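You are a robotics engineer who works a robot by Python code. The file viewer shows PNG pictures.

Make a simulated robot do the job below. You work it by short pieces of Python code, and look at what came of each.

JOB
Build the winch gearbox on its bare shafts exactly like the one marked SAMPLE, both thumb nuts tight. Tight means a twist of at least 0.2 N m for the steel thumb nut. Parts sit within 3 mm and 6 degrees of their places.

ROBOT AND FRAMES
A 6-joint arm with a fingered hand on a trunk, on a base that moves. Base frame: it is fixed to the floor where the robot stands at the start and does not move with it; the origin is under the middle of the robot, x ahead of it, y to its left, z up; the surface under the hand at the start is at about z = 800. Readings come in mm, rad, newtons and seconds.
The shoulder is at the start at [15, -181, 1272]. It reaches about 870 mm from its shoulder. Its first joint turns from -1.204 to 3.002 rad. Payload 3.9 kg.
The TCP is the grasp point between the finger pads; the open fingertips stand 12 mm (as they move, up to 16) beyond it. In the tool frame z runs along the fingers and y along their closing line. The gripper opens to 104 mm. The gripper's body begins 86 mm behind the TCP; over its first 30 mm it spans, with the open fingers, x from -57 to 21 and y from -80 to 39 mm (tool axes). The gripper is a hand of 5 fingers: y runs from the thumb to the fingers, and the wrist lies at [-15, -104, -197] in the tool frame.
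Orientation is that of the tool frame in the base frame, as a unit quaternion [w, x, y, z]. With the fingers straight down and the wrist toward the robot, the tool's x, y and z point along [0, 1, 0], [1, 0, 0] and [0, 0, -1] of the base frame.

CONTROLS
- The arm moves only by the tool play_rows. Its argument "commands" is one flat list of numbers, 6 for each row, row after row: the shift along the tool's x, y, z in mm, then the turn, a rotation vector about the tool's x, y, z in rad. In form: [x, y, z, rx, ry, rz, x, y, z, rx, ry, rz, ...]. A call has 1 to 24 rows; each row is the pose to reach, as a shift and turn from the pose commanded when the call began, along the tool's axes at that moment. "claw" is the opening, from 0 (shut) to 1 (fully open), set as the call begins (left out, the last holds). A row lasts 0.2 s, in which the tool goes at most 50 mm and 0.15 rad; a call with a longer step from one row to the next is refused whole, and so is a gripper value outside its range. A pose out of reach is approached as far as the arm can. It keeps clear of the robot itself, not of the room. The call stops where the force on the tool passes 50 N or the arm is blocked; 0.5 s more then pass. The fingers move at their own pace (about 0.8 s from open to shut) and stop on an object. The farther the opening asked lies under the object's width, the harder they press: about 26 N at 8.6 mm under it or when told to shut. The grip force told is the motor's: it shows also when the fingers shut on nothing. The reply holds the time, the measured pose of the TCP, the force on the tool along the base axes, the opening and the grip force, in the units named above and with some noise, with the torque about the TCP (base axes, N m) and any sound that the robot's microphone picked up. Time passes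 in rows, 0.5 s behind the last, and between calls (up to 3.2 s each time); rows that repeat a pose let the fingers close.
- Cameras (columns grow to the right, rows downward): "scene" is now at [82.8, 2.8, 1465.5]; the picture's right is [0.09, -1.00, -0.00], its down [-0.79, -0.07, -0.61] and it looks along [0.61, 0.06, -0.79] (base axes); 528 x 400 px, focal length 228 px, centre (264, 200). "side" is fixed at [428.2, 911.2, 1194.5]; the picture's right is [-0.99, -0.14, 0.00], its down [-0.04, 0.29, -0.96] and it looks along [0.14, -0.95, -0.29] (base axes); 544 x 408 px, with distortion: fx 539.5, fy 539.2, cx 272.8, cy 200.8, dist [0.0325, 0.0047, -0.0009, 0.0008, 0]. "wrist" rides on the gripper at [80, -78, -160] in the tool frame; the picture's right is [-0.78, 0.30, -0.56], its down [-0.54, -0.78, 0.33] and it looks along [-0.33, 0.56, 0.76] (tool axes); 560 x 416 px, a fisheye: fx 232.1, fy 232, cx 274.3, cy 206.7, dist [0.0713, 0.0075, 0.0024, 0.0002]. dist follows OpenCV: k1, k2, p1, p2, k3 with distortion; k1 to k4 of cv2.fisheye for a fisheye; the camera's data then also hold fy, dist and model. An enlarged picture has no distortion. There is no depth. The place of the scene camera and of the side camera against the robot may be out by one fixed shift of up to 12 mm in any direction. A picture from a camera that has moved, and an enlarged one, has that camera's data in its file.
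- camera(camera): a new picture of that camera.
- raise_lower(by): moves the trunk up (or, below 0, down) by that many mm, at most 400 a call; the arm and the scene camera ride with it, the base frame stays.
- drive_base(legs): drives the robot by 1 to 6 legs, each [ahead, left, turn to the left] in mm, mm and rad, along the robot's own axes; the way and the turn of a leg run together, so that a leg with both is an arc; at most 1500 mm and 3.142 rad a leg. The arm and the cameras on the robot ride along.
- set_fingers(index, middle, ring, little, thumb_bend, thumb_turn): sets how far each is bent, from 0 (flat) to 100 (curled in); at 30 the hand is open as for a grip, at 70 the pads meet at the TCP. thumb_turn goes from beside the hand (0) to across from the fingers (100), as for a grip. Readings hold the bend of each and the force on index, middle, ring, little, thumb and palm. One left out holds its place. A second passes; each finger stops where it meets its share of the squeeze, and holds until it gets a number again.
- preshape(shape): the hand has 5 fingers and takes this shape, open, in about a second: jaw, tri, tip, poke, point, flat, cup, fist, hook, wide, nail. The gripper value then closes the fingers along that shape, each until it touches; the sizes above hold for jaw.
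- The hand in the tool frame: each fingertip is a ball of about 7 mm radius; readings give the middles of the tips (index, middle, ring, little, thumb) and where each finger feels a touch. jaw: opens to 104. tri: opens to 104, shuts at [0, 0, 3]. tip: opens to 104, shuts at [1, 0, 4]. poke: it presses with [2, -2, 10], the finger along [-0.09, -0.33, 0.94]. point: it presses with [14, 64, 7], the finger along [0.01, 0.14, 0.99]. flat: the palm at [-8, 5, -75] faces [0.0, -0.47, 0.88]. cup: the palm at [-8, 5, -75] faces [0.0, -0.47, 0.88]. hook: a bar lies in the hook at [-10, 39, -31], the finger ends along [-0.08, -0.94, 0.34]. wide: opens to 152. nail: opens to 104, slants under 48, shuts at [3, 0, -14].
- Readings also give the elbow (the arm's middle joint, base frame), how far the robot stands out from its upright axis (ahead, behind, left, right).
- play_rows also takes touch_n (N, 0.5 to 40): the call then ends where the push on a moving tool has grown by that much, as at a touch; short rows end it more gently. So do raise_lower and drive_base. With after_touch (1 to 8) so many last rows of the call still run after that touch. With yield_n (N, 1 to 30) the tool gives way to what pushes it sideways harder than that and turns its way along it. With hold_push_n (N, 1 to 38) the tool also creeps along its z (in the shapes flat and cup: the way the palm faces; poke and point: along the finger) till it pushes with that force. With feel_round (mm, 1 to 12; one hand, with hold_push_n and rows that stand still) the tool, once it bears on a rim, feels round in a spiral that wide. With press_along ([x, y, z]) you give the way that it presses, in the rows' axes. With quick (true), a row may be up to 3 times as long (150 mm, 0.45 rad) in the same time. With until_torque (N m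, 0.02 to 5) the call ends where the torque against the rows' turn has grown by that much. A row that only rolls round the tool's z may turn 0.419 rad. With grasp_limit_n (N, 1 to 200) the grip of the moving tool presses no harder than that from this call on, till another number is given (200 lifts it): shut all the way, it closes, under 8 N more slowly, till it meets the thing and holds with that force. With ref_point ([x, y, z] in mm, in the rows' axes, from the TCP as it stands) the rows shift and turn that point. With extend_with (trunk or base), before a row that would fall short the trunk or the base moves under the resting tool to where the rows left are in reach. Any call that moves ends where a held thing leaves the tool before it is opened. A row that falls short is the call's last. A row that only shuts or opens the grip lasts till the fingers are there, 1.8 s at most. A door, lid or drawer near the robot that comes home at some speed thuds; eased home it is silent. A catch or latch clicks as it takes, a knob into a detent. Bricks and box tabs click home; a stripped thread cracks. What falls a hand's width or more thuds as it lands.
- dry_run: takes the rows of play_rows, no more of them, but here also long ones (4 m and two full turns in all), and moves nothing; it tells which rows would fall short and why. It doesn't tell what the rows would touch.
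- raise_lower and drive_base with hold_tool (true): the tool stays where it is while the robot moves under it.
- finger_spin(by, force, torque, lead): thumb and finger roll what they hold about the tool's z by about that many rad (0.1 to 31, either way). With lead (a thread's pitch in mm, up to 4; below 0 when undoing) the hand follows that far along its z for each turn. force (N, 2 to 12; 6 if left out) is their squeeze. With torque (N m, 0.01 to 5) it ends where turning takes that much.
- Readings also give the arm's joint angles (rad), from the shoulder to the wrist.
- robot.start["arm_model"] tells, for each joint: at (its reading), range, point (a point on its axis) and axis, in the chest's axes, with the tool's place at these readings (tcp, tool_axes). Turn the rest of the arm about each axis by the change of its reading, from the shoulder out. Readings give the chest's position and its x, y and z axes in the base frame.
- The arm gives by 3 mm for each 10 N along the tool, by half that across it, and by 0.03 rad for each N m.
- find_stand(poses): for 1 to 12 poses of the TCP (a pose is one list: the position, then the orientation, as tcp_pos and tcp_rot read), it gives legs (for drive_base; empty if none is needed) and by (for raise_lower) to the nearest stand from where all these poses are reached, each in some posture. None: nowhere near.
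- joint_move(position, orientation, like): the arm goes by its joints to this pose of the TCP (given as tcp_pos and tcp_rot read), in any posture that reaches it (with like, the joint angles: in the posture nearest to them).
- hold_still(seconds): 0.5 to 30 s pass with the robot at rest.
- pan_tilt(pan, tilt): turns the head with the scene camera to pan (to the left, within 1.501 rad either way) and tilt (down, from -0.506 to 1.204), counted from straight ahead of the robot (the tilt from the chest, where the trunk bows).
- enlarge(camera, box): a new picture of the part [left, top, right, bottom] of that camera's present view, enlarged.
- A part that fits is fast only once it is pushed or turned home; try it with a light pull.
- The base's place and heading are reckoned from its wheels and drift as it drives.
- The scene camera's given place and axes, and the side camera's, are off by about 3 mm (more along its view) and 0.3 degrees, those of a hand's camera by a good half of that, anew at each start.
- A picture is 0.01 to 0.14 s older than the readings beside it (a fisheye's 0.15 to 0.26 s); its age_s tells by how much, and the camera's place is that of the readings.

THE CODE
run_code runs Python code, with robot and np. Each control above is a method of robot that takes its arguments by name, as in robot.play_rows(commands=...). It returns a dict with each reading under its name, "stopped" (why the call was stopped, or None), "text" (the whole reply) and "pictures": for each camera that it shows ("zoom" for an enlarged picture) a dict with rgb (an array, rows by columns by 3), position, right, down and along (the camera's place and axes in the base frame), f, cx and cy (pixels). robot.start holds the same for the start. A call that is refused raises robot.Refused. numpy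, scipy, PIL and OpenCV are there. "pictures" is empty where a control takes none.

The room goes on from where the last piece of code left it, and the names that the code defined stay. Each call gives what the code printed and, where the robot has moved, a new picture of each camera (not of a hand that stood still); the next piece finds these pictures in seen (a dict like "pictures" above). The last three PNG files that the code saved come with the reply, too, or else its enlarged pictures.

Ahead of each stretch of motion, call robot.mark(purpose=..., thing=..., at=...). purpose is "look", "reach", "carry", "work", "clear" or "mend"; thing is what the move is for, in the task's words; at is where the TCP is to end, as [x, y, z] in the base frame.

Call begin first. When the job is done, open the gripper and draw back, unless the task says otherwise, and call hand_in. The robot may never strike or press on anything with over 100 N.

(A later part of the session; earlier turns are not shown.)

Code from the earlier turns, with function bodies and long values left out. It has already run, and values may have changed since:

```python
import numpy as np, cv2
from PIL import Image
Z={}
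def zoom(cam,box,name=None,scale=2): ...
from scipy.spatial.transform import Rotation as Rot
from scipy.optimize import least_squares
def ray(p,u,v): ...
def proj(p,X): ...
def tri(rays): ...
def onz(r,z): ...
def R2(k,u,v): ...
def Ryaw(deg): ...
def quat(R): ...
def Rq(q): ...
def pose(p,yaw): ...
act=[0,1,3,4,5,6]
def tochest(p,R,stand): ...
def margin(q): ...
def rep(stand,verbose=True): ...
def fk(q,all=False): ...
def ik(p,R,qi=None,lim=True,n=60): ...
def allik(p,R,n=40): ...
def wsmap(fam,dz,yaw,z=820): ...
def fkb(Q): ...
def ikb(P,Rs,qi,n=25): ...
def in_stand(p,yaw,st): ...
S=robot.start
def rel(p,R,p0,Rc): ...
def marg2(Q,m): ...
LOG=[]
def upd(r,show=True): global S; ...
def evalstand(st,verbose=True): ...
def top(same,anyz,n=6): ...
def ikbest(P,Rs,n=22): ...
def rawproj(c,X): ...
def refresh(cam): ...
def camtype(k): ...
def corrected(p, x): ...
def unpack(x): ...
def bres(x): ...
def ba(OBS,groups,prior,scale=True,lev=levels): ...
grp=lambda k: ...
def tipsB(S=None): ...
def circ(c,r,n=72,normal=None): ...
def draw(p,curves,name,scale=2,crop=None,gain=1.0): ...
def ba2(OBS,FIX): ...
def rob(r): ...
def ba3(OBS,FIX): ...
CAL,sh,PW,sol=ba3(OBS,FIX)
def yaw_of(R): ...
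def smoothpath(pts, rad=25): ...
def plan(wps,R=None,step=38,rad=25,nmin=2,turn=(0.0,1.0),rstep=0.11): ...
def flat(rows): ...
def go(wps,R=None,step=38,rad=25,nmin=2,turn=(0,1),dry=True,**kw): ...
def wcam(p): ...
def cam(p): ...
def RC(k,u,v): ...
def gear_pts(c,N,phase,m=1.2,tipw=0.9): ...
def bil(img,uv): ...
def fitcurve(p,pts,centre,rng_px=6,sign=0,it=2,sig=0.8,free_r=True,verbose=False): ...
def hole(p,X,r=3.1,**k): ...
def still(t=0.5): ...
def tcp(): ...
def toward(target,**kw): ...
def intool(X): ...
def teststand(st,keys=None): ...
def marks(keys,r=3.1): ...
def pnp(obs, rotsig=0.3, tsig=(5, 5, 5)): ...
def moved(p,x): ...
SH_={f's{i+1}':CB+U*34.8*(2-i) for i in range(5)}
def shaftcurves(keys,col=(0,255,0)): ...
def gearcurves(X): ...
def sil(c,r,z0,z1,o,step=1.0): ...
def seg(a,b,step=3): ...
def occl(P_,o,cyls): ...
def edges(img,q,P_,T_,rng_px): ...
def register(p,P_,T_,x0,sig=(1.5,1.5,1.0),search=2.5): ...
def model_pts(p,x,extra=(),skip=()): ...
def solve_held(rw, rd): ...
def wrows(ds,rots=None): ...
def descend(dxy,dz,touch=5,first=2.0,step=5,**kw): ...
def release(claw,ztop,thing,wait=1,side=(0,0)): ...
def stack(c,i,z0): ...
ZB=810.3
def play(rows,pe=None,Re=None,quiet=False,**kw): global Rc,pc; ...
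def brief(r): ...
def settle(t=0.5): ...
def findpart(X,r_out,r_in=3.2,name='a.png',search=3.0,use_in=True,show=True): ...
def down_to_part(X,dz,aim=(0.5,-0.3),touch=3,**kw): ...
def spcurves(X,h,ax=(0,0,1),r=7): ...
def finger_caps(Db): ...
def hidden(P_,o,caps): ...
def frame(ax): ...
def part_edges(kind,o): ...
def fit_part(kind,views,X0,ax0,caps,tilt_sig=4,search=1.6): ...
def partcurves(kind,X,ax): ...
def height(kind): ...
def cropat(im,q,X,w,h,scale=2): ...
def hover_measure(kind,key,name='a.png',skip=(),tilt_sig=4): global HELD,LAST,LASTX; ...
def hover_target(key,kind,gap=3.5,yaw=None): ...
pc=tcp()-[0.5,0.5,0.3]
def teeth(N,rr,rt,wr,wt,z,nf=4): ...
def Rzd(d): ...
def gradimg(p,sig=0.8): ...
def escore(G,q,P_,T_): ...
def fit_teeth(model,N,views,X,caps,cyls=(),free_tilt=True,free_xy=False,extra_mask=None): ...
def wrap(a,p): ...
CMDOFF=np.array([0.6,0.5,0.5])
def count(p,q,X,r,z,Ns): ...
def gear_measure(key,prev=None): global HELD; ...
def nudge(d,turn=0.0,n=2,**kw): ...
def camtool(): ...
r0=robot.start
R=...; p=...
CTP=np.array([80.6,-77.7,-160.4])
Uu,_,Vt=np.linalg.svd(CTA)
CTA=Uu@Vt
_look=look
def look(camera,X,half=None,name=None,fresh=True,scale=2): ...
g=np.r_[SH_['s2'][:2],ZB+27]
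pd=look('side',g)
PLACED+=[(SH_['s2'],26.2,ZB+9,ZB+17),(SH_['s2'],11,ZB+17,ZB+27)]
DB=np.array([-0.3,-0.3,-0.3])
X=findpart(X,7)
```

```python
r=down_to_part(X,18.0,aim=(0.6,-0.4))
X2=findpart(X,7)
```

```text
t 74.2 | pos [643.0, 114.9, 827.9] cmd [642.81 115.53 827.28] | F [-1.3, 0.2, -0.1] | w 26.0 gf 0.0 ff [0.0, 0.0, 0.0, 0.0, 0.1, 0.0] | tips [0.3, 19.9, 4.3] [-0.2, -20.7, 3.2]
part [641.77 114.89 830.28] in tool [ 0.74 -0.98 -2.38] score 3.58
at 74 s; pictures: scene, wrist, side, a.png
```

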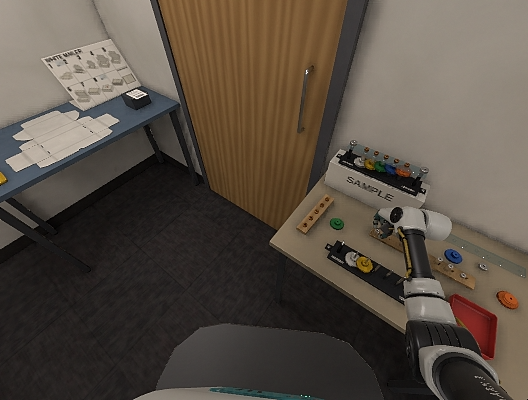

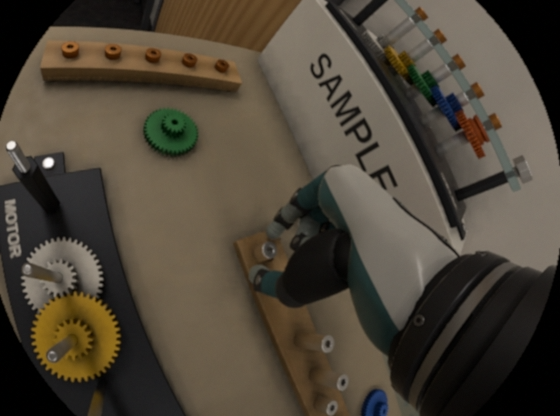

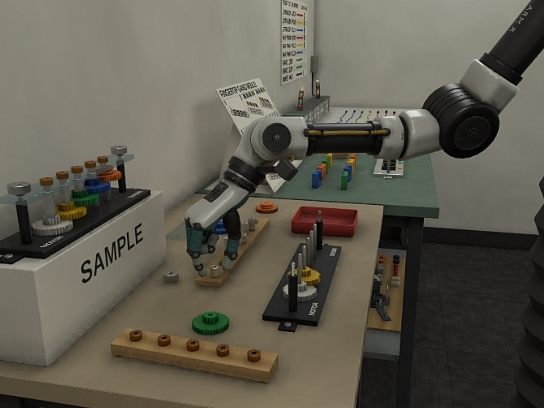

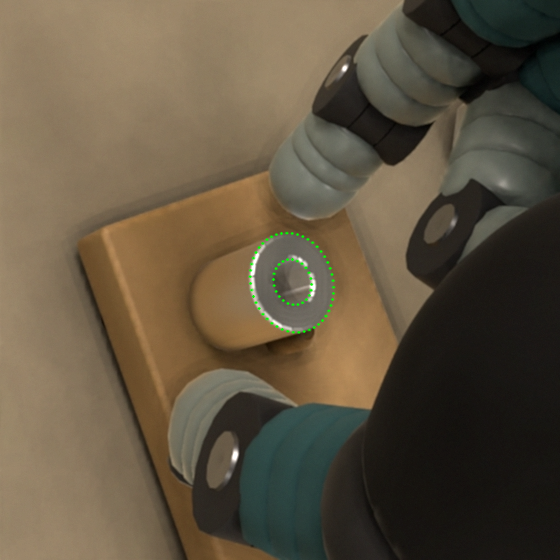

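```python
def close(f,n=2,**kw):
    r=play([[0,0,0,0,0,0]]*n,claw=0,grasp_limit_n=f,**kw)
    return min(r['finger forces'][0],r['finger forces'][4])>0.4*f
def carry(key,kind,yaw,gap=4.0,via=(),lift=25,over=10):
    t=hover_target(key,kind,gap=gap,yaw=yaw)-CMDOFF
    top=t[2]+over;d=t[:2]-pc[:2];L_=np.linalg.norm(d);d=d/L_
    wps=[[pc[0],pc[1],max(pc[2]+lift,min(top,pc[2]+lift+35))]]+list(via)+[[t[0]-d[0]*45,t[1]-d[1]*45,top],[t[0],t[1],top],t]
    r=go(wps,R=yaw,rad=28,step=32,turn=(0.15,0.85))
    if r is not None: settle()
    return r
kind=('spacer',18)
if close(7):
    HELD=(intool(X2),np.array([0,0,-1.]))
    LASTX=np.array([-0.6,-0.6,0,0,0,0]);CMDOFF=np.array([0.4,0.0,0.5])
    robot.mark(purpose='carry',thing='18 mm spacer for the third shaft',at=[493.,87.5,846.])
    r=carry('s3',kind,38)
    e=hover_measure(kind,'s3')
```

```text
t 76.0 | pos [642.7, 114.9, 827.6] cmd [642.81 115.53 827.28] | F [0.8, -0.1, -0.4] | w 8.3 gf 3.4 ff [3.4, 0.0, 0.0, 0.1, 3.4, 0.0] | tips [0.7, 12.1, 4.8] [-0.5, -11.8, 3.0]
   > mean force: [-0.04, -0.22, 0.14]
   > touch: [[1.5, 7.0, 4.2], -, -, -, [2.2, -6.8, 3.7]]
t 77.8 | pos [563.4, 99.0, 900.6] cmd [563.47 100.46 901.14] | F [-0.4, 0.6, -0.3] | w 0.0 gf 5.4 ff [0.1, 0.0, 0.0, 0.0, 0.0, 0.0] | tips [1.9, 7.3, 4.9] [0.7, -7.2, 2.6]
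   > stopped in row 7: the held thing left the tool; the commanded pose is now the measured one
reg [ 0.1  -0.37  0.35] inl 0.97/176 | slide 0.48 inl ['0.23/35', '0.30/47'] | tilt deg [-1.16  0.63] | in tool [-1.08 -2.06 -4.12]
bottom off shaft [68.54 10.26 10.35] top off [68.18 10.46 28.34]
at 78 s; pictures: scene, wrist, side, a.png
```

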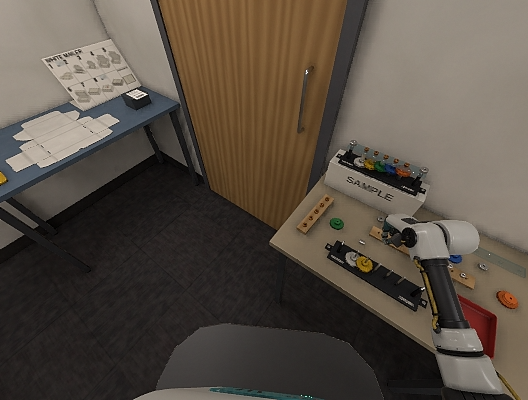

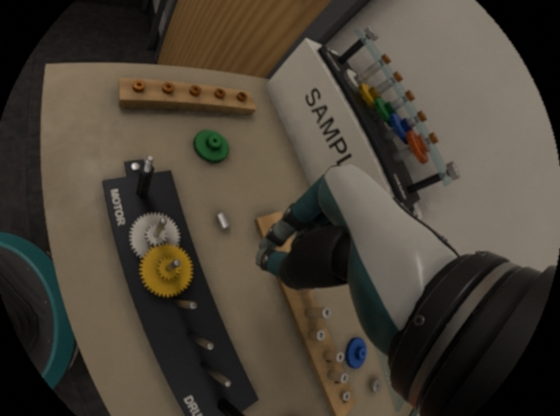

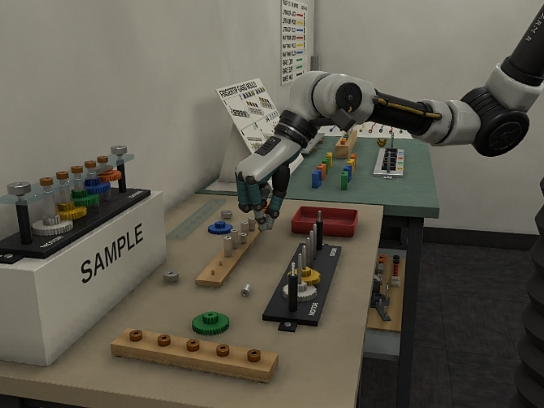

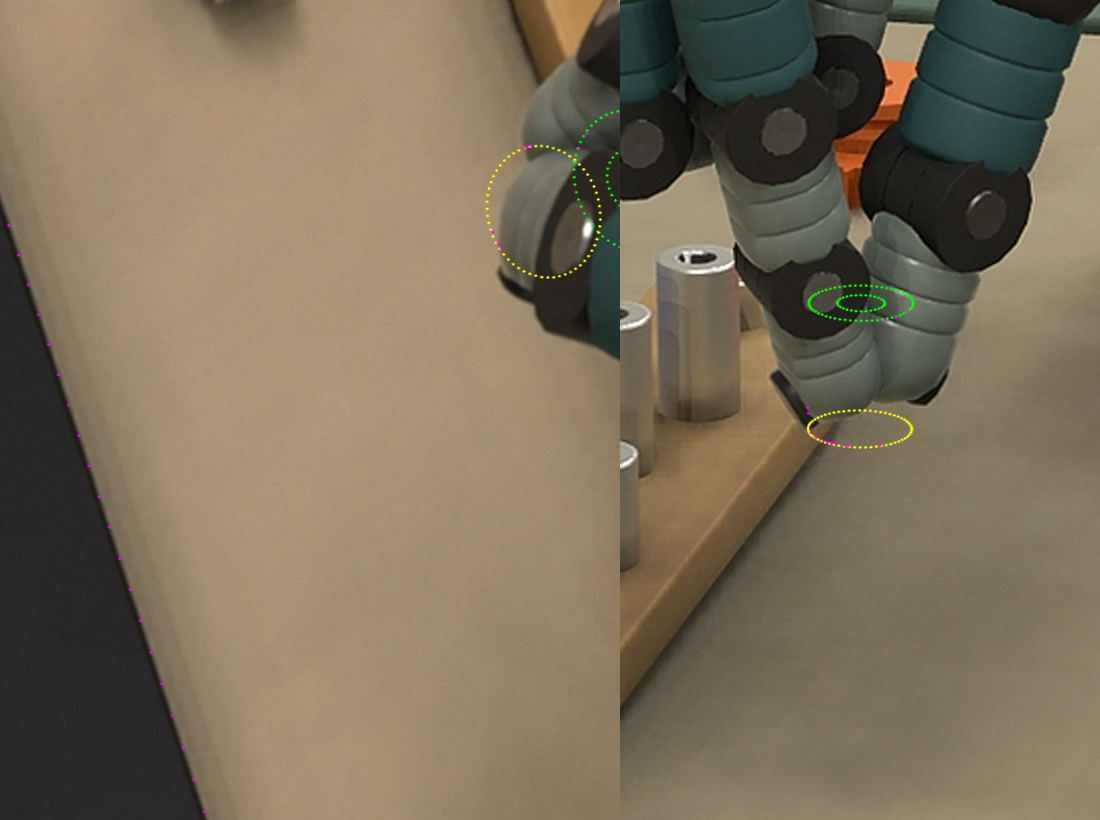

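```python
pc=np.array(LOG[-2]['tcp_pos']);Rc=Rq(LOG[-2]['tcp_rot'])
g=np.array([578,160,807.5])
pw=look('wrist',g,name='a.png',scale=1);pd=look('side',g,name='b.png',scale=1);ps=look('scene',g,name='c.png',scale=1)
Z['f_w'],Z['f_d'],Z['f_s']=pw,pd,ps
print(LOG[-3]['text'])
```

```text
clock: 76.0
tcp_pos: [642.7, 114.9, 827.6]
tcp_rot: [0.0, 0.439, 0.898, 0.0]
force: [0.8, -0.1, -0.4]
mean force: [-0.04, -0.22, 0.14]
wrist_torque: [0.0, 0.01, 0.0]
width: 8.3
gripper_force: 3.4
shape: tip
bend: [66.0, 98.0, 100.0, 100.0, 67.0, 100.0]
finger forces: [3.4, 0.0, 0.0, 0.1, 3.4, 0.0]
fingertips: [[0.7, 12.1, 4.8], [-8.6, -3.0, -53.9], [-25.1, -7.3, -61.5], [-35.5, -8.0, -67.8], [-0.5, -11.8, 3.0]]
touch: [[1.5, 7.0, 4.2], -, -, -, [2.2, -6.8, 3.7]]
joint angles: [0.351, 0.34, 0.0, 1.236, 0.545, -0.995, -0.384]
elbow: [256.9, 5.8, 1062.0]
joints allow a turn about the tool's z of: [2.094, -0.698]
trunk travel left (down, up): [-445.0, 12.0]
robot x, y, heading: [-1.1, 200.9, 0.45]
stands out: [586.0, 309.0, 285.0, 442.0]
chest position: [-24.0, 187.8, 1342.0]
chest axes: [[0.8998, 0.4362, -0.0017], [-0.4362, 0.8998, 0.003], [0.0028, -0.0019, 1.0]]
head pan, tilt: [0.089, 0.89]
at 78 s; pictures: a.png, b.png, c.png
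```

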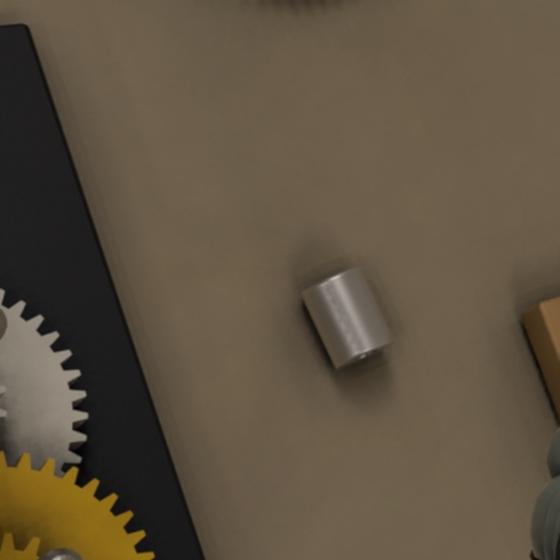

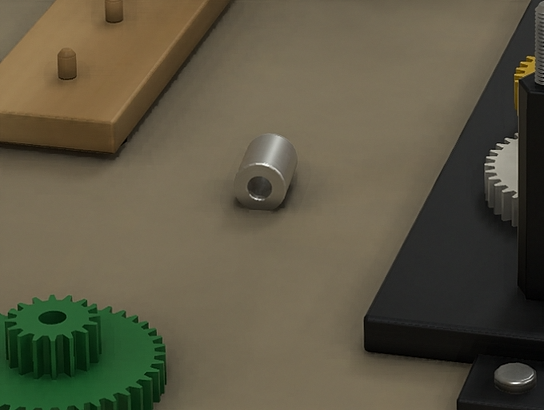

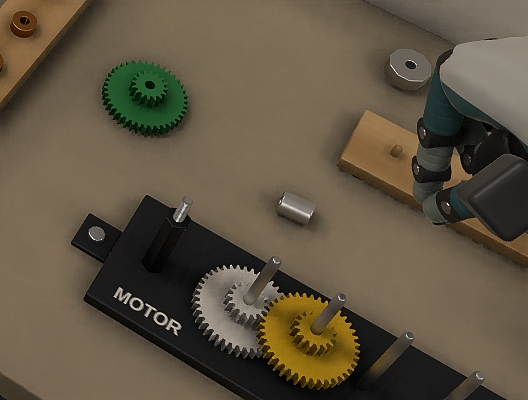

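```python
robot.mark(purpose='mend',thing='fallen 18 mm spacer',at=[588.,150.,812.])
r=upd(robot.preshape(shape='nail'),False);brief(r);print(r['fingertips'],r['bend'])
pd=look('side',g);pw=look('wrist',g)
Image.fromarray(np.hstack([pd['rgb'][:410,:544],pw['rgb'][75:485]])).save('a.png')
Z['f_w'],Z['f_d']=pw,pd
```

```text
t 79.2 | pos [562.9, 100.1, 901.9] cmd [563.4  99.  900.6] | F [0.5, 0.0, -0.2] | w 94.9 gf 0.0 ff [0.0, 0.0, 0.0, 0.0, 0.0, 0.0] | tips [-0.1, 52.5, 4.1] [-0.5, -54.4, 3.8]
[[-0.1, 52.5, 4.1], [-8.4, -4.9, -49.0], [-23.9, -8.7, -56.9], [-35.7, -7.7, -63.0], [-0.5, -54.4, 3.8]] [34.0, 94.0, 97.0, 97.0, 33.0, 98.0]
at 80 s; pictures: scene, wrist, side, a.png
```

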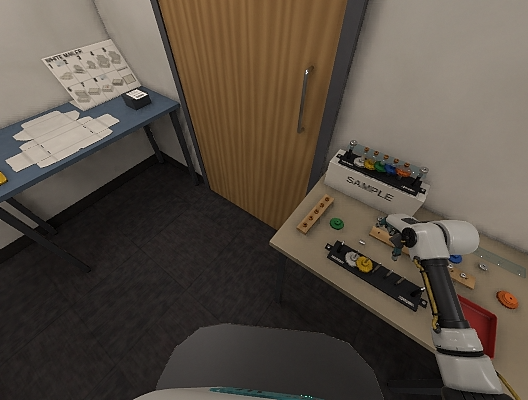

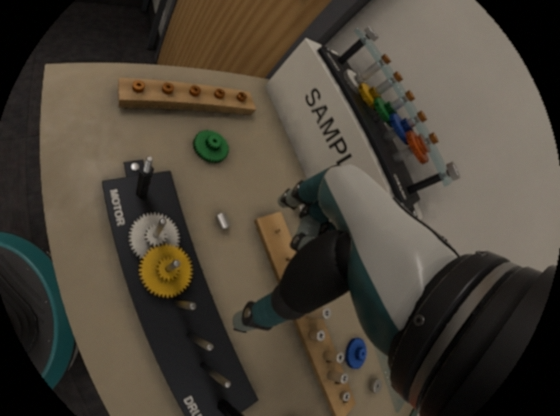

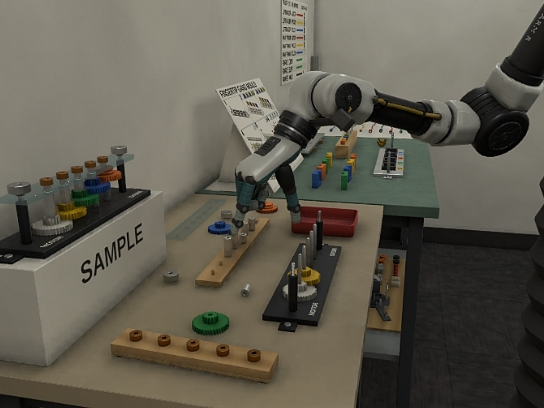

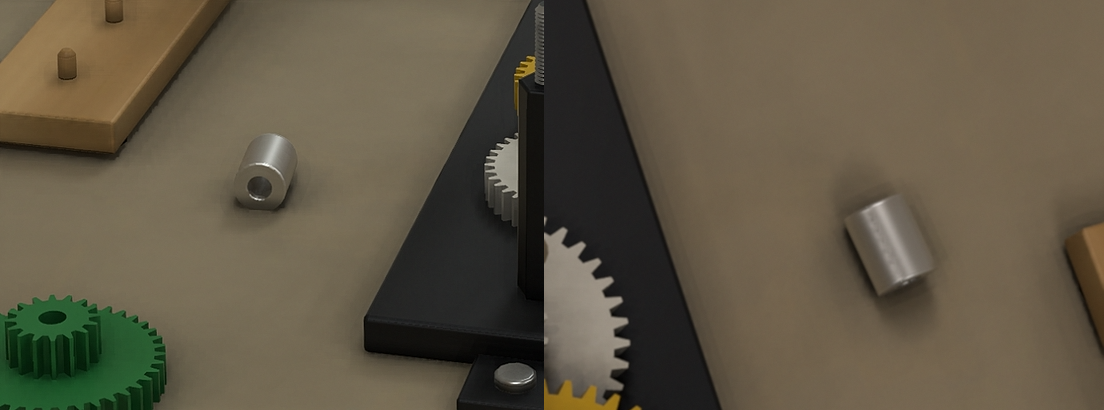

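```python
qd=cam(Z['f_d']);qw=moved(Z['f_w'],np.array([0.1,-0.37,0.35,0,0,0]))
cw=(np.array([846,218.])+[895,194]+[933,270]+[881,295])/4+[-544,75]
Xc=onz(ray(qw,*cw),806.4);a1=onz(ray(qw,(846+895)/2-544,(218+194)/2+75),806.4);a2=onz(ray(qw,(933+881)/2-544,(270+295)/2+75),806.4)
print(Xc,a1,a2,np.linalg.norm(a1-a2))
ax=(a1-a2)/np.linalg.norm(a1-a2)
def f(v):
    a=np.array([np.sin(v[3]),np.cos(v[3]),0]);c=v[:3]
    return np.r_[proj(qd,c+9*a)-[259.5,187],proj(qw,c)-cw,(v[3]-np.arctan2(ax[0],ax[1]))*20]
v=least_squares(f,np.r_[Xc,0.1]).x;FC=v[:3];FA=np.array([np.sin(v[3]),np.cos(v[3]),0]);print(FC,FA,np.degrees(v[3]))
cur=spcurves(FC+9*FA,18,FA)
Image.fromarray(np.hstack([cropat(draw(qd,cur,None,gain=1.3),qd,FC,400,400),cropat(draw(qw,cur,None,gain=1.3),qw,FC,400,400)])).save('a.png')
def Rt(psi,tau,rho=0): return Ryaw(psi)@Rot.from_euler('y',tau,degrees=True).as_matrix()@Rot.from_euler('x',rho,degrees=True).as_matrix()
def reach(p,R,via=None):
    rows=([rel(*via,pc,Rc)] if via else [])+[rel(p,R,pc,Rc)]
    t=robot.dry_run(commands=flat(rows))['text'].split('\n')[0]
    return 'ok' if 'every row' in t else t[25:95]
psi0=-np.degrees(v[3])
for tau in (-45,-30,-15,0,15,25): print('pick',tau,reach(FC+[0,0,3],Rt(psi0,tau)))
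for P_ in ([585,150,812],[600,60,812],[645,115,824],[690,40,812]):
    for psi in (-60,-30,0,30,60):
        print(P_,psi,[ (tau,reach(P_,Rt(psi,tau))[:12]) for tau in (-60,-48,45,60)])
```

```text
[584.28 148.89 806.4 ] [584.14 158.17 806.4 ] [584.43 139.64 806.4 ] 18.534304044553533
[584.17 148.82 806.98] [0.06 1.   0.  ] 3.2938251904469906
pick -45 ok
pick -30 ok
pick -15 ok
pick 0 ok
pick 15 ok
pick 25 ok
[585, 150, 812] -60 [(-60, 'row 1: joint'), (-48, 'row 1: the a'), (45, 'ok'), (60, 'ok')]
[585, 150, 812] -30 [(-60, 'row 1: joint'), (-48, 'row 1: joint'), (45, 'ok'), (60, 'row 1: the a')]
[585, 150, 812] 0 [(-60, 'ok'), (-48, 'ok'), (45, 'ok'), (60, 'ok')]
[585, 150, 812] 30 [(-60, 'ok'), (-48, 'ok'), (45, 'ok'), (60, 'row 1: the a')]
[585, 150, 812] 60 [(-60, 'ok'), (-48, 'ok'), (45, 'row 1: the a'), (60, 'row 1: the a')]
[600, 60, 812] -60 [(-60, 'row 1: joint'), (-48, 'row 1: joint'), (45, 'ok'), (60, 'row 1: joint')]
[600, 60, 812] -30 [(-60, 'row 1: joint'), (-48, 'row 1: joint'), (45, 'ok'), (60, 'ok')]
[600, 60, 812] 0 [(-60, 'ok'), (-48, 'ok'), (45, 'ok'), (60, 'ok')]
[600, 60, 812] 30 [(-60, 'ok'), (-48, 'ok'), (45, 'row 1: the a'), (60, 'row 1: the a')]
[600, 60, 812] 60 [(-60, 'row 1: the a'), (-48, 'ok'), (45, 'row 1: the a'), (60, 'row 1: the a')]
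[645, 115, 824] -60 [(-60, 'row 1: joint'), (-48, 'row 1: joint'), (45, 'ok'), (60, 'ok')]
[645, 115, 824] -30 [(-60, 'row 1: joint'), (-48, 'row 1: joint'), (45, 'ok'), (60, 'ok')]
[645, 115, 824] 0 [(-60, 'row 1: joint'), (-48, 'ok'), (45, 'ok'), (60, 'ok')]
[645, 115, 824] 30 [(-60, 'ok'), (-48, 'ok'), (45, 'row 1: the a'), (60, 'row 1: the a')]
[645, 115, 824] 60 [(-60, 'ok'), (-48, 'ok'), (45, 'row 1: the a'), (60, 'row 1: the a')]
[690, 40, 812] -60 [(-60, 'row 1: joint'), (-48, 'row 1: joint'), (45, 'ok'), (60, 'row 1: joint')]
[690, 40, 812] -30 [(-60, 'row 1: joint'), (-48, 'row 1: joint'), (45, 'ok'), (60, 'ok')]
[690, 40, 812] 0 [(-60, 'row 1: joint'), (-48, 'row 1: the a'), (45, 'row 1: the a'), (60, 'row 1: the a')]
[690, 40, 812] 30 [(-60, 'ok'), (-48, 'ok'), (45, 'row 1: the a'), (60, 'row 1: the a')]
[690, 40, 812] 60 [(-60, 'row 1: the a'), (-48, 'ok'), (45, 'row 1: the a'), (60, 'row 1: the a')]
at 95 s; pictures: scene, wrist, side, a.png
```

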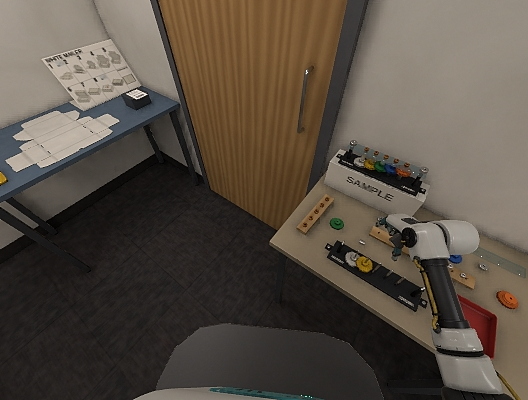

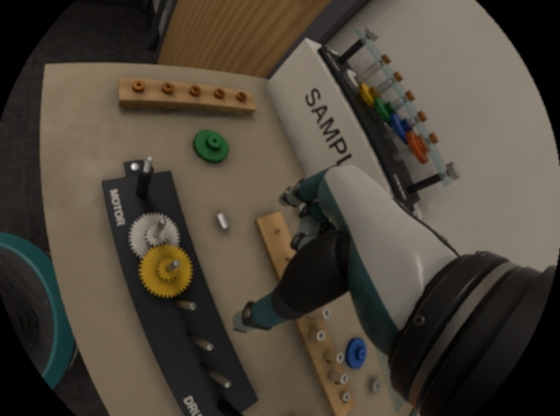

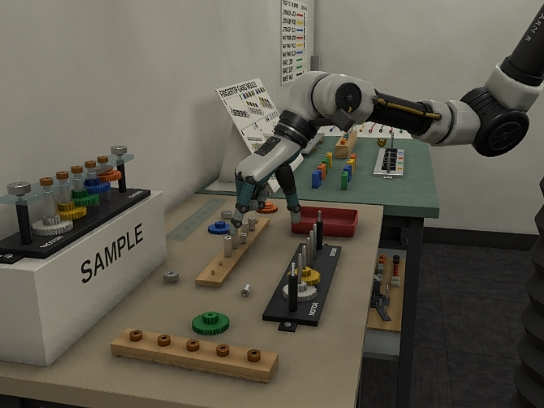

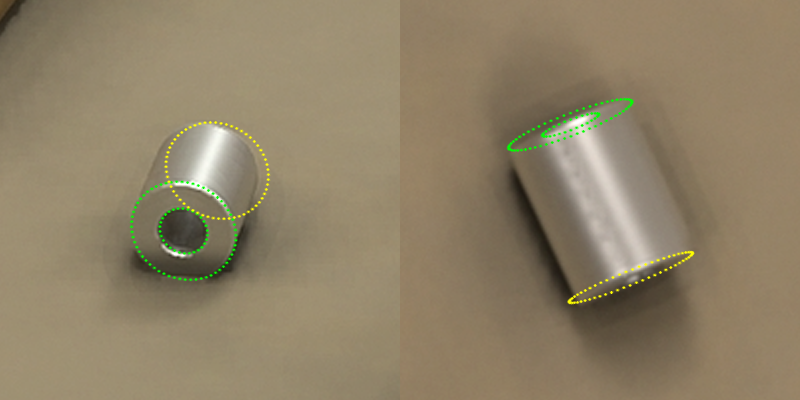

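```python
FA=np.array([0.01,1,0]);FC=np.array([584.1,148.8,806.9])
r=go([[582,145,870],[584,148.5,832]],R=0,claw=0.25,rad=25,turn=(0,0.85))
settle();brief(S);print(S['fingertips'],S['bend'])
pd=look('side',tcp()+[0,0,20],half=55);pw=look('wrist',tcp(),half=60)
T=tipsB();q=cam(pd)
draw(q,[circ(t,7,36,normal=t-q['position']) for t in T]+[(tcp(),(255,0,0))],'a.png',gain=1.3)
Image.fromarray(pw['rgb']).save('b.png')
```

```text
t 99.1 | pos [582.3, 147.7, 833.7] cmd [584.  148.5 832. ] | F [-0.3, -0.1, 0.3] | w 25.8 gf 0.0 ff [0.0, 0.0, 0.0, 0.0, 0.0, 0.1] | tips [1.5, 18.8, -13.6] [1.9, -21.0, -14.8]
t 99.6 | pos [582.2, 147.6, 833.8] cmd [584.  148.5 832. ] | F [-0.3, 0.5, 0.0] | w 26.6 gf 0.0 ff [0.1, 0.0, 0.1, 0.0, 0.0, 0.0] | tips [1.9, 20.2, -14.2] [1.9, -21.0, -14.8]
   > mean force: [-0.1, -0.09, -0.12]
[[1.9, 20.2, -14.2], [-9.5, -3.3, -47.3], [-24.8, -6.8, -54.9], [-36.8, -7.7, -60.5], [1.9, -21.0, -14.8]] [71.0, 93.0, 95.0, 96.0, 50.0, 100.0]
at 100 s; pictures: scene, wrist, side, a.png, b.png
```

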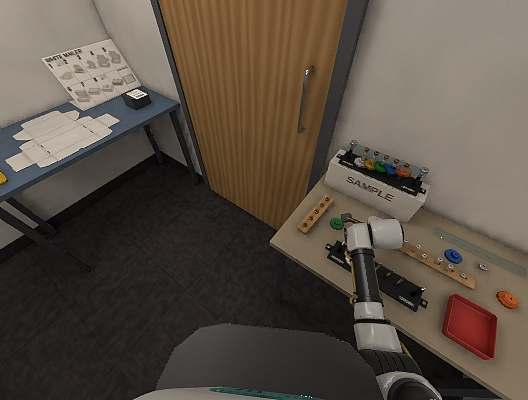

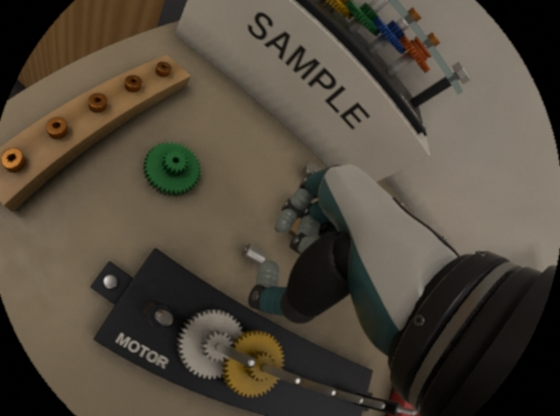

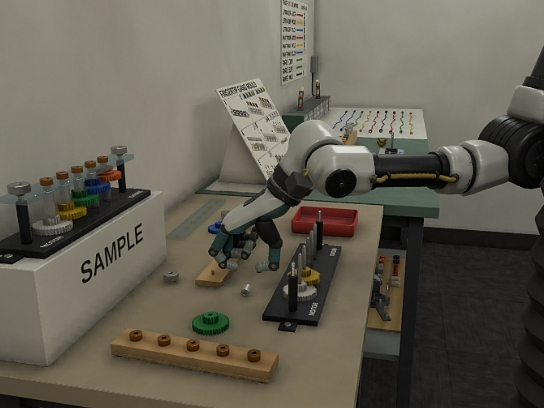

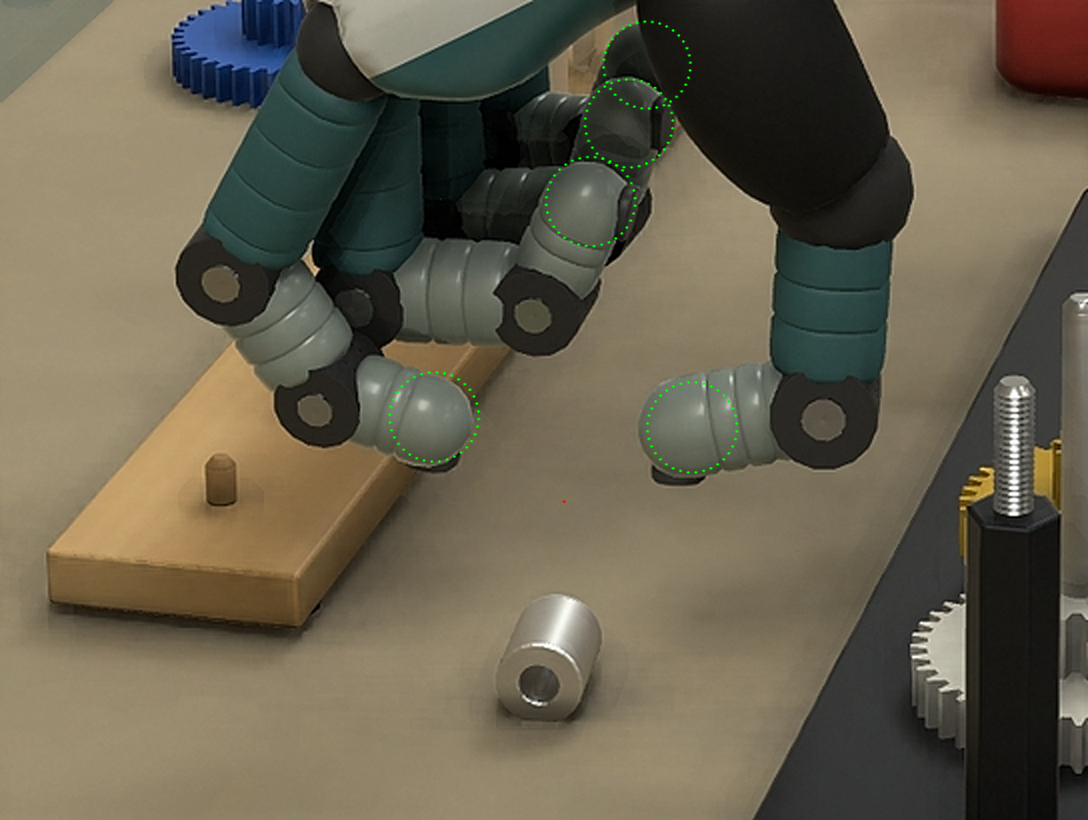

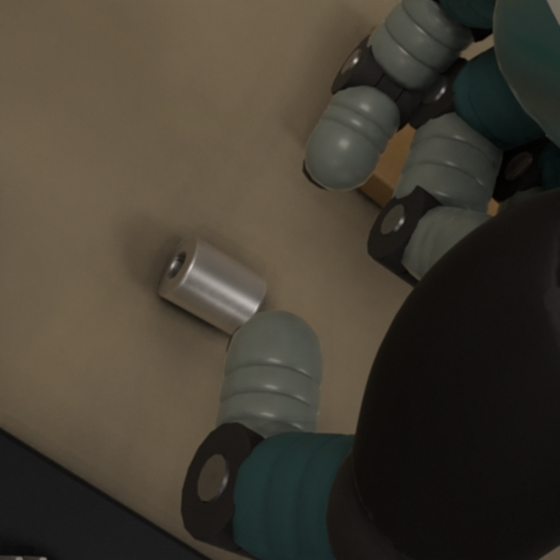

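```python
def chest_now():
    return np.array(S['chest position']),np.array(S['chest axes']).T
def ikpath(poses,qi=None):
    c,A=chest_now();q=np.array(S['joint angles']) if qi is None else qi;out=[]
    for p,R in poses:
        q,ok=ik(A.T@(np.array(p)-c),A.T@R,qi=q);out.append((q.copy(),ok))
    return out
def interp_pose(p0,R0_,p1,R1,n):
    rv=Rot.from_matrix(R0_.T@R1).as_rotvec()
    return [(np.array(p0)+(np.array(p1)-p0)*t,R0_@Rot.from_rotvec(rv*t).as_matrix()) for t in np.linspace(0,1,n+1)[1:]]
PIN=np.array([2,0,-14.5])
for tau in (-60,-68,-75,-90):
    for psi in (0,15,30,45,60):
        R=Rt(psi,tau);p=np.array([493,88,893.])-R@PIN
        o=ikpath(interp_pose(pc,Rc,p,R,12));q,ok=o[-1]
        print(tau,psi,q[act],all(k for _,k in o),'body %.2f'%(q[1]+0.05+0.3*q[0]),'cam',p+R@CTP)
```

```text
-60 0 [ 0.06 -0.15  1.35 -1.34 -1.3   0.39] True body -0.08 cam [415.3  253.65 897.88]
-60 15 [-0.08 -0.14  1.51 -1.31 -1.04  0.26] True body -0.11 cam [375.07 227.9  897.88]
-60 30 [-0.2  -0.09  1.64 -1.21 -0.79  0.11] True body -0.10 cam [342.88 192.61 897.88]
-60 45 [-0.3  -0.01  1.73 -1.01 -0.57 -0.08] True body -0.05 cam [320.92 150.19 897.88]
-60 60 [-0.37  0.1   1.82 -0.64 -0.39 -0.43] True body 0.03 cam [310.69 103.54 897.88]
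-68 0 [ 0.09 -0.15  1.24 -1.47 -1.33  0.42] True body -0.08 cam [415.3  252.72 874.78]
-68 15 [-0.07 -0.14  1.41 -1.48 -1.06  0.33] True body -0.11 cam [375.31 227.   874.78]
-68 30 [-0.2  -0.08  1.55 -1.44 -0.79  0.25] True body -0.09 cam [343.35 191.8  874.78]
-68 45 [-0.31  0.02  1.64 -1.36 -0.54  0.2 ] True body -0.02 cam [321.58 149.53 874.78]
-68 60 [-0.39  0.17  1.68 -1.28 -0.3   0.2 ] True body 0.10 cam [311.5  103.07 874.78]
-75 0 [ 0.11 -0.15  1.14 -1.57 -1.37  0.45] True body -0.06 cam [415.3  249.27 854.84]
-75 15 [-0.05 -0.13  1.33 -1.62 -1.09  0.39] True body -0.09 cam [376.21 223.67 854.84]
-75 30 [-0.19 -0.07  1.47 -1.63 -0.82  0.37] True body -0.08 cam [345.07 188.82 854.84]
-75 45 [-0.31  0.04  1.57 -1.63 -0.56  0.41] True body 0.00 cam [324.02 147.09 854.84]
-75 60 [-0.39  0.22  1.61 -1.73 -0.34  0.63] True body 0.16 cam [314.48 101.35 854.84]
-90 0 [ 0.18 -0.12  0.89 -1.76 -1.48  0.5 ] True body -0.02 cam [415.3 233.9 814.4]
-90 15 [-0.   -0.1   1.12 -1.87 -1.2   0.49] True body -0.05 cam [380.19 208.82 814.4 ]
-90 30 [-0.15 -0.03  1.29 -1.95 -0.94  0.55] True body -0.03 cam [352.76 175.5  814.4 ]
-90 45 [-0.27  0.08  1.41 -2.06 -0.71  0.71] True body 0.05 cam [334.89 136.22 814.4 ]
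-90 60 [-0.36  0.25  1.48 -2.25 -0.53  1.01] True body 0.19 cam [327.8   93.66 814.4 ]
at 100 s; pictures: none, as the robot has not moved
```

```python
PIN=np.array([1.9,-0.4,-14.5])
R1=Rt(0,22)
t=np.array([586.0,146.8,825.5])-R1@PIN+[1.0,0.5,-1.0];print(t)
r=go([t],R=R1,claw=0.2,nmin=5)
settle();brief(S)
def fcurves(q,Db): 
    T=tipsB()-Db;return [circ(T[0],6.5,36,normal=T[0]-q['position']),circ(T[4],7.7,36,normal=T[4]-q['position'])]
pd=look('side',FC+[0,0,15]);pw=look('wrist',FC+[0,0,10])
qd=cam(pd);qw=moved(pw,np.zeros(6));cur=spcurves(FC+9*FA,18,FA)
print(tipsB()[[0,4]])
Image.fromarray(np.hstack([cropat(draw(qd,cur+fcurves(qd,0),None,gain=1.3),qd,FC+[0,0,15],800,640),cropat(draw(qw,cur+fcurves(qw,0),None,gain=1.3),qw,FC+[0,0,10],560,640)])).save('a.png')
```

```text
[587.4  150.97 810.34]
t 101.1 | pos [587.7, 152.0, 811.6] cmd [587.4  150.97 810.34] | F [0.7, 0.8, -0.6] | w 21.3 gf 0.1 ff [0.0, 0.0, 0.0, 0.1, 0.0, 0.0] | tips [3.0, 17.8, -14.2] [1.2, -18.2, -15.5]
t 101.6 | pos [587.8, 151.9, 811.7] cmd [587.4  150.97 810.34] | F [-0.1, 0.2, 0.5] | w 21.3 gf 0.0 ff [0.0, 0.0, 0.0, 0.0, 0.0, 0.1] | tips [3.0, 17.8, -14.2] [1.2, -18.2, -15.5]
   > mean force: [0.22, -0.05, -0.46]
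[[605.6  149.31 825.98]
 [569.6  147.25 826.53]]
at 102 s; pictures: scene, wrist, side, a.png
```

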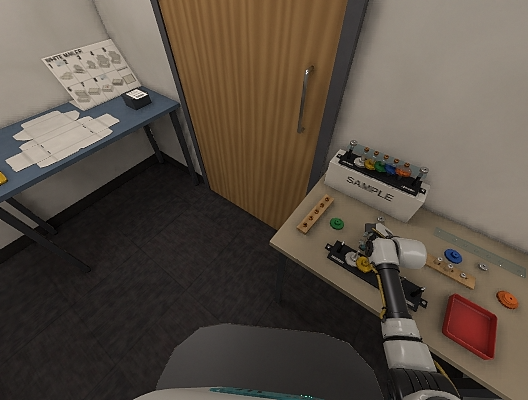

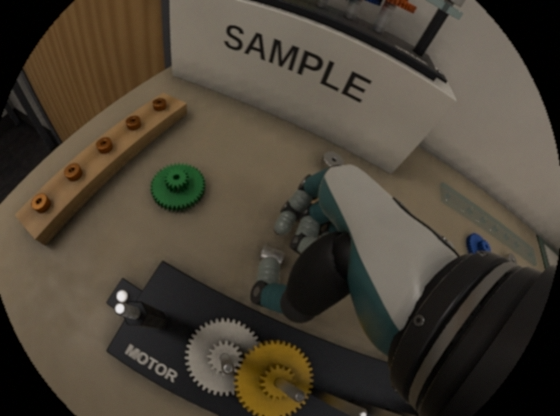

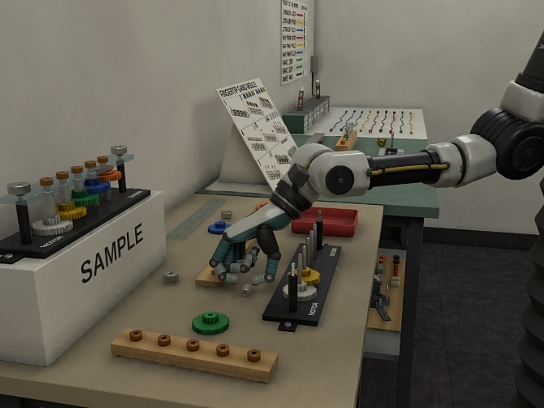

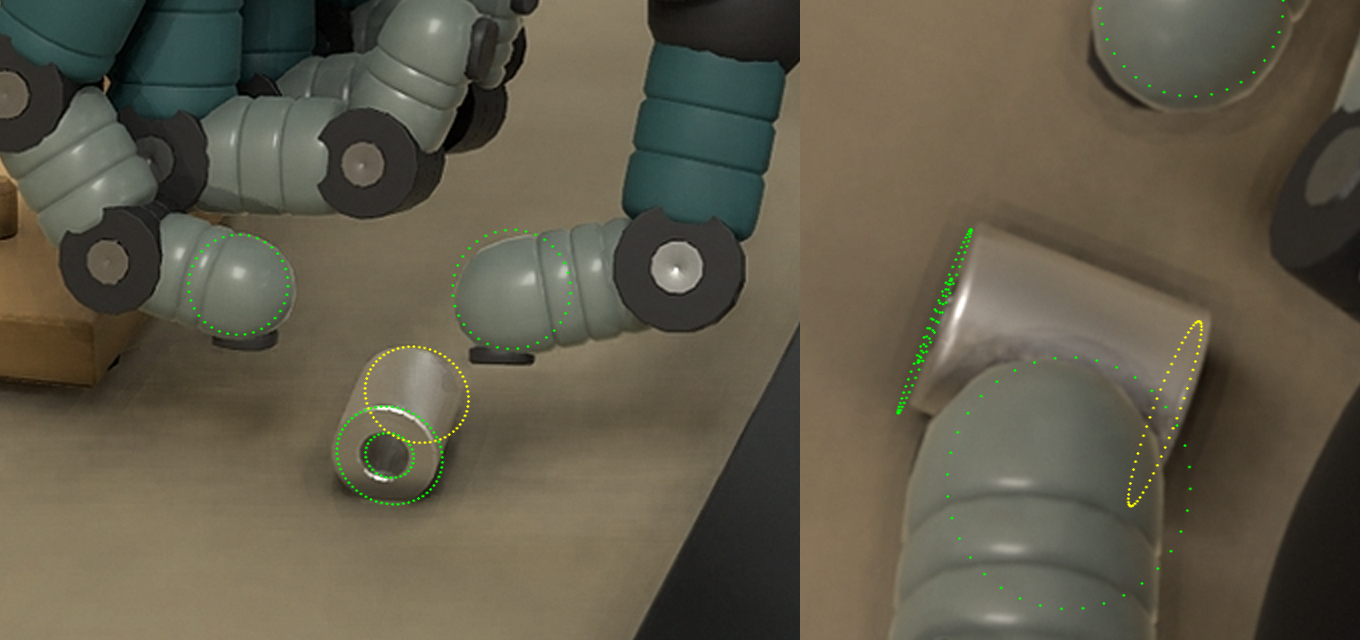

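```python
r=play(wrows([[-0.7,-2,-1.5],[-1,-2.8,-4],[-1,-2.8,-8],[-1,-2.8,-11.5],[-1,-2.8,-14.5],[-1,-2.8,-17]]),touch_n=3)
pd=look('side',FC+[0,0,10]);pw=look('wrist',FC+[0,0,3])
qd=cam(pd);qw=moved(pw,np.zeros(6));print(tipsB()[[0,4]])
Image.fromarray(np.hstack([cropat(draw(qd,cur+fcurves(qd,0),None,gain=1.3),qd,FC+[0,0,10],900,560),cropat(draw(qw,cur,None,gain=1.3),qw,FC,460,560)])).save('a.png')
```

```text
t 103.4 | pos [586.1, 148.1, 795.0] cmd [586.4  148.17 793.34] | F [0.7, 0.1, 0.3] | w 21.4 gf 0.1 ff [0.1, 0.0, 0.0, 0.0, 0.8, 0.1] | tips [3.0, 17.8, -14.2] [1.2, -18.2, -15.5]
   > touch: [-, -, -, -, [-0.3, -47.4, -16.7]]
[[603.9  145.51 809.28]
 [567.9  143.45 809.83]]
at 103 s; pictures: scene, wrist, side, a.png
```

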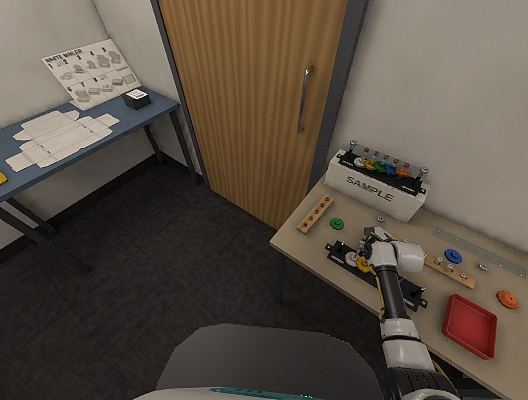

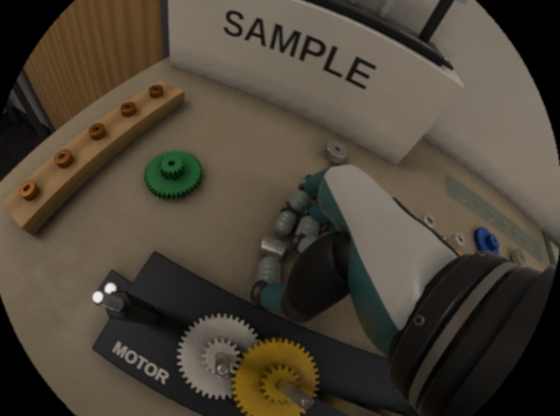

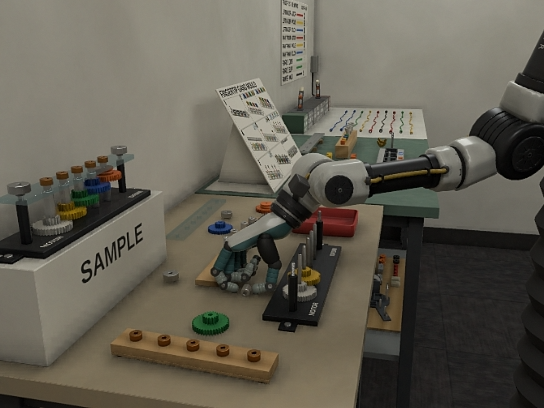

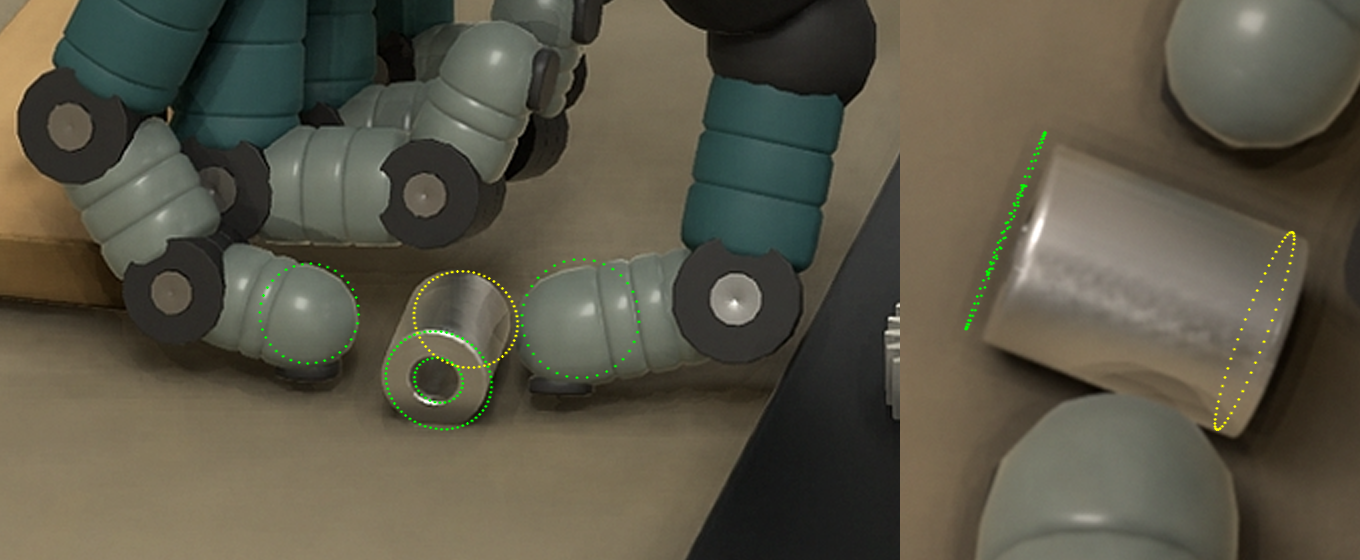

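```python
down=[float(x) for x in Rc.T@np.array([0,0,-1.])]
r=play([[0,0,0,0,0,0]]*3,hold_push_n=3,press_along=down)
r=play([[0,0,0,0,0,0]]*5,claw=0,grasp_limit_n=5,hold_push_n=3,press_along=down)
pd=look('side',FC+[0,0,10]);pw=look('wrist',FC+[0,0,3])
qd=cam(pd);qw=moved(pw,np.zeros(6));print(tipsB()[[0,4]])
Image.fromarray(np.hstack([cropat(draw(qd,[],None,gain=1.3),qd,FC+[0,0,10],800,560),cropat(draw(qw,[],None,gain=1.3),qw,FC,560,560)])).save('a.png')
```

```text
t 104.1 | pos [585.6, 148.8, 793.7] cmd [586.4  148.17 793.7 ] | F [1.0, -0.5, 3.1] | w 22.4 gf 0.1 ff [0.4, 0.0, 0.1, 0.0, 3.7, 0.1] | tips [3.0, 17.8, -14.2] [3.6, -18.1, -15.6]
   > mean force: [1.6, -0.13, 0.97]
   > touch: [[-2.9, 20.5, -8.1], -, -, -, [-0.3, -48.1, -17.6]]
t 105.7 | pos [584.9, 149.4, 792.3] cmd [586.4  148.17 792.3 ] | F [0.3, -0.5, 3.0] | w 9.3 gf 4.6 ff [5.2, 0.0, 0.0, 0.1, 4.0, 0.0] | tips [2.7, 11.2, -13.7] [2.3, -14.1, -15.4]
   > mean force: [0.36, -0.23, 3.25]
   > touch: [[1.0, 7.1, -12.4], -, -, -, [2.2, -8.3, -14.1]]
[[596.1  146.74 806.01]
 [570.8  145.8  807.45]]
at 106 s; pictures: scene, wrist, side, a.png
```

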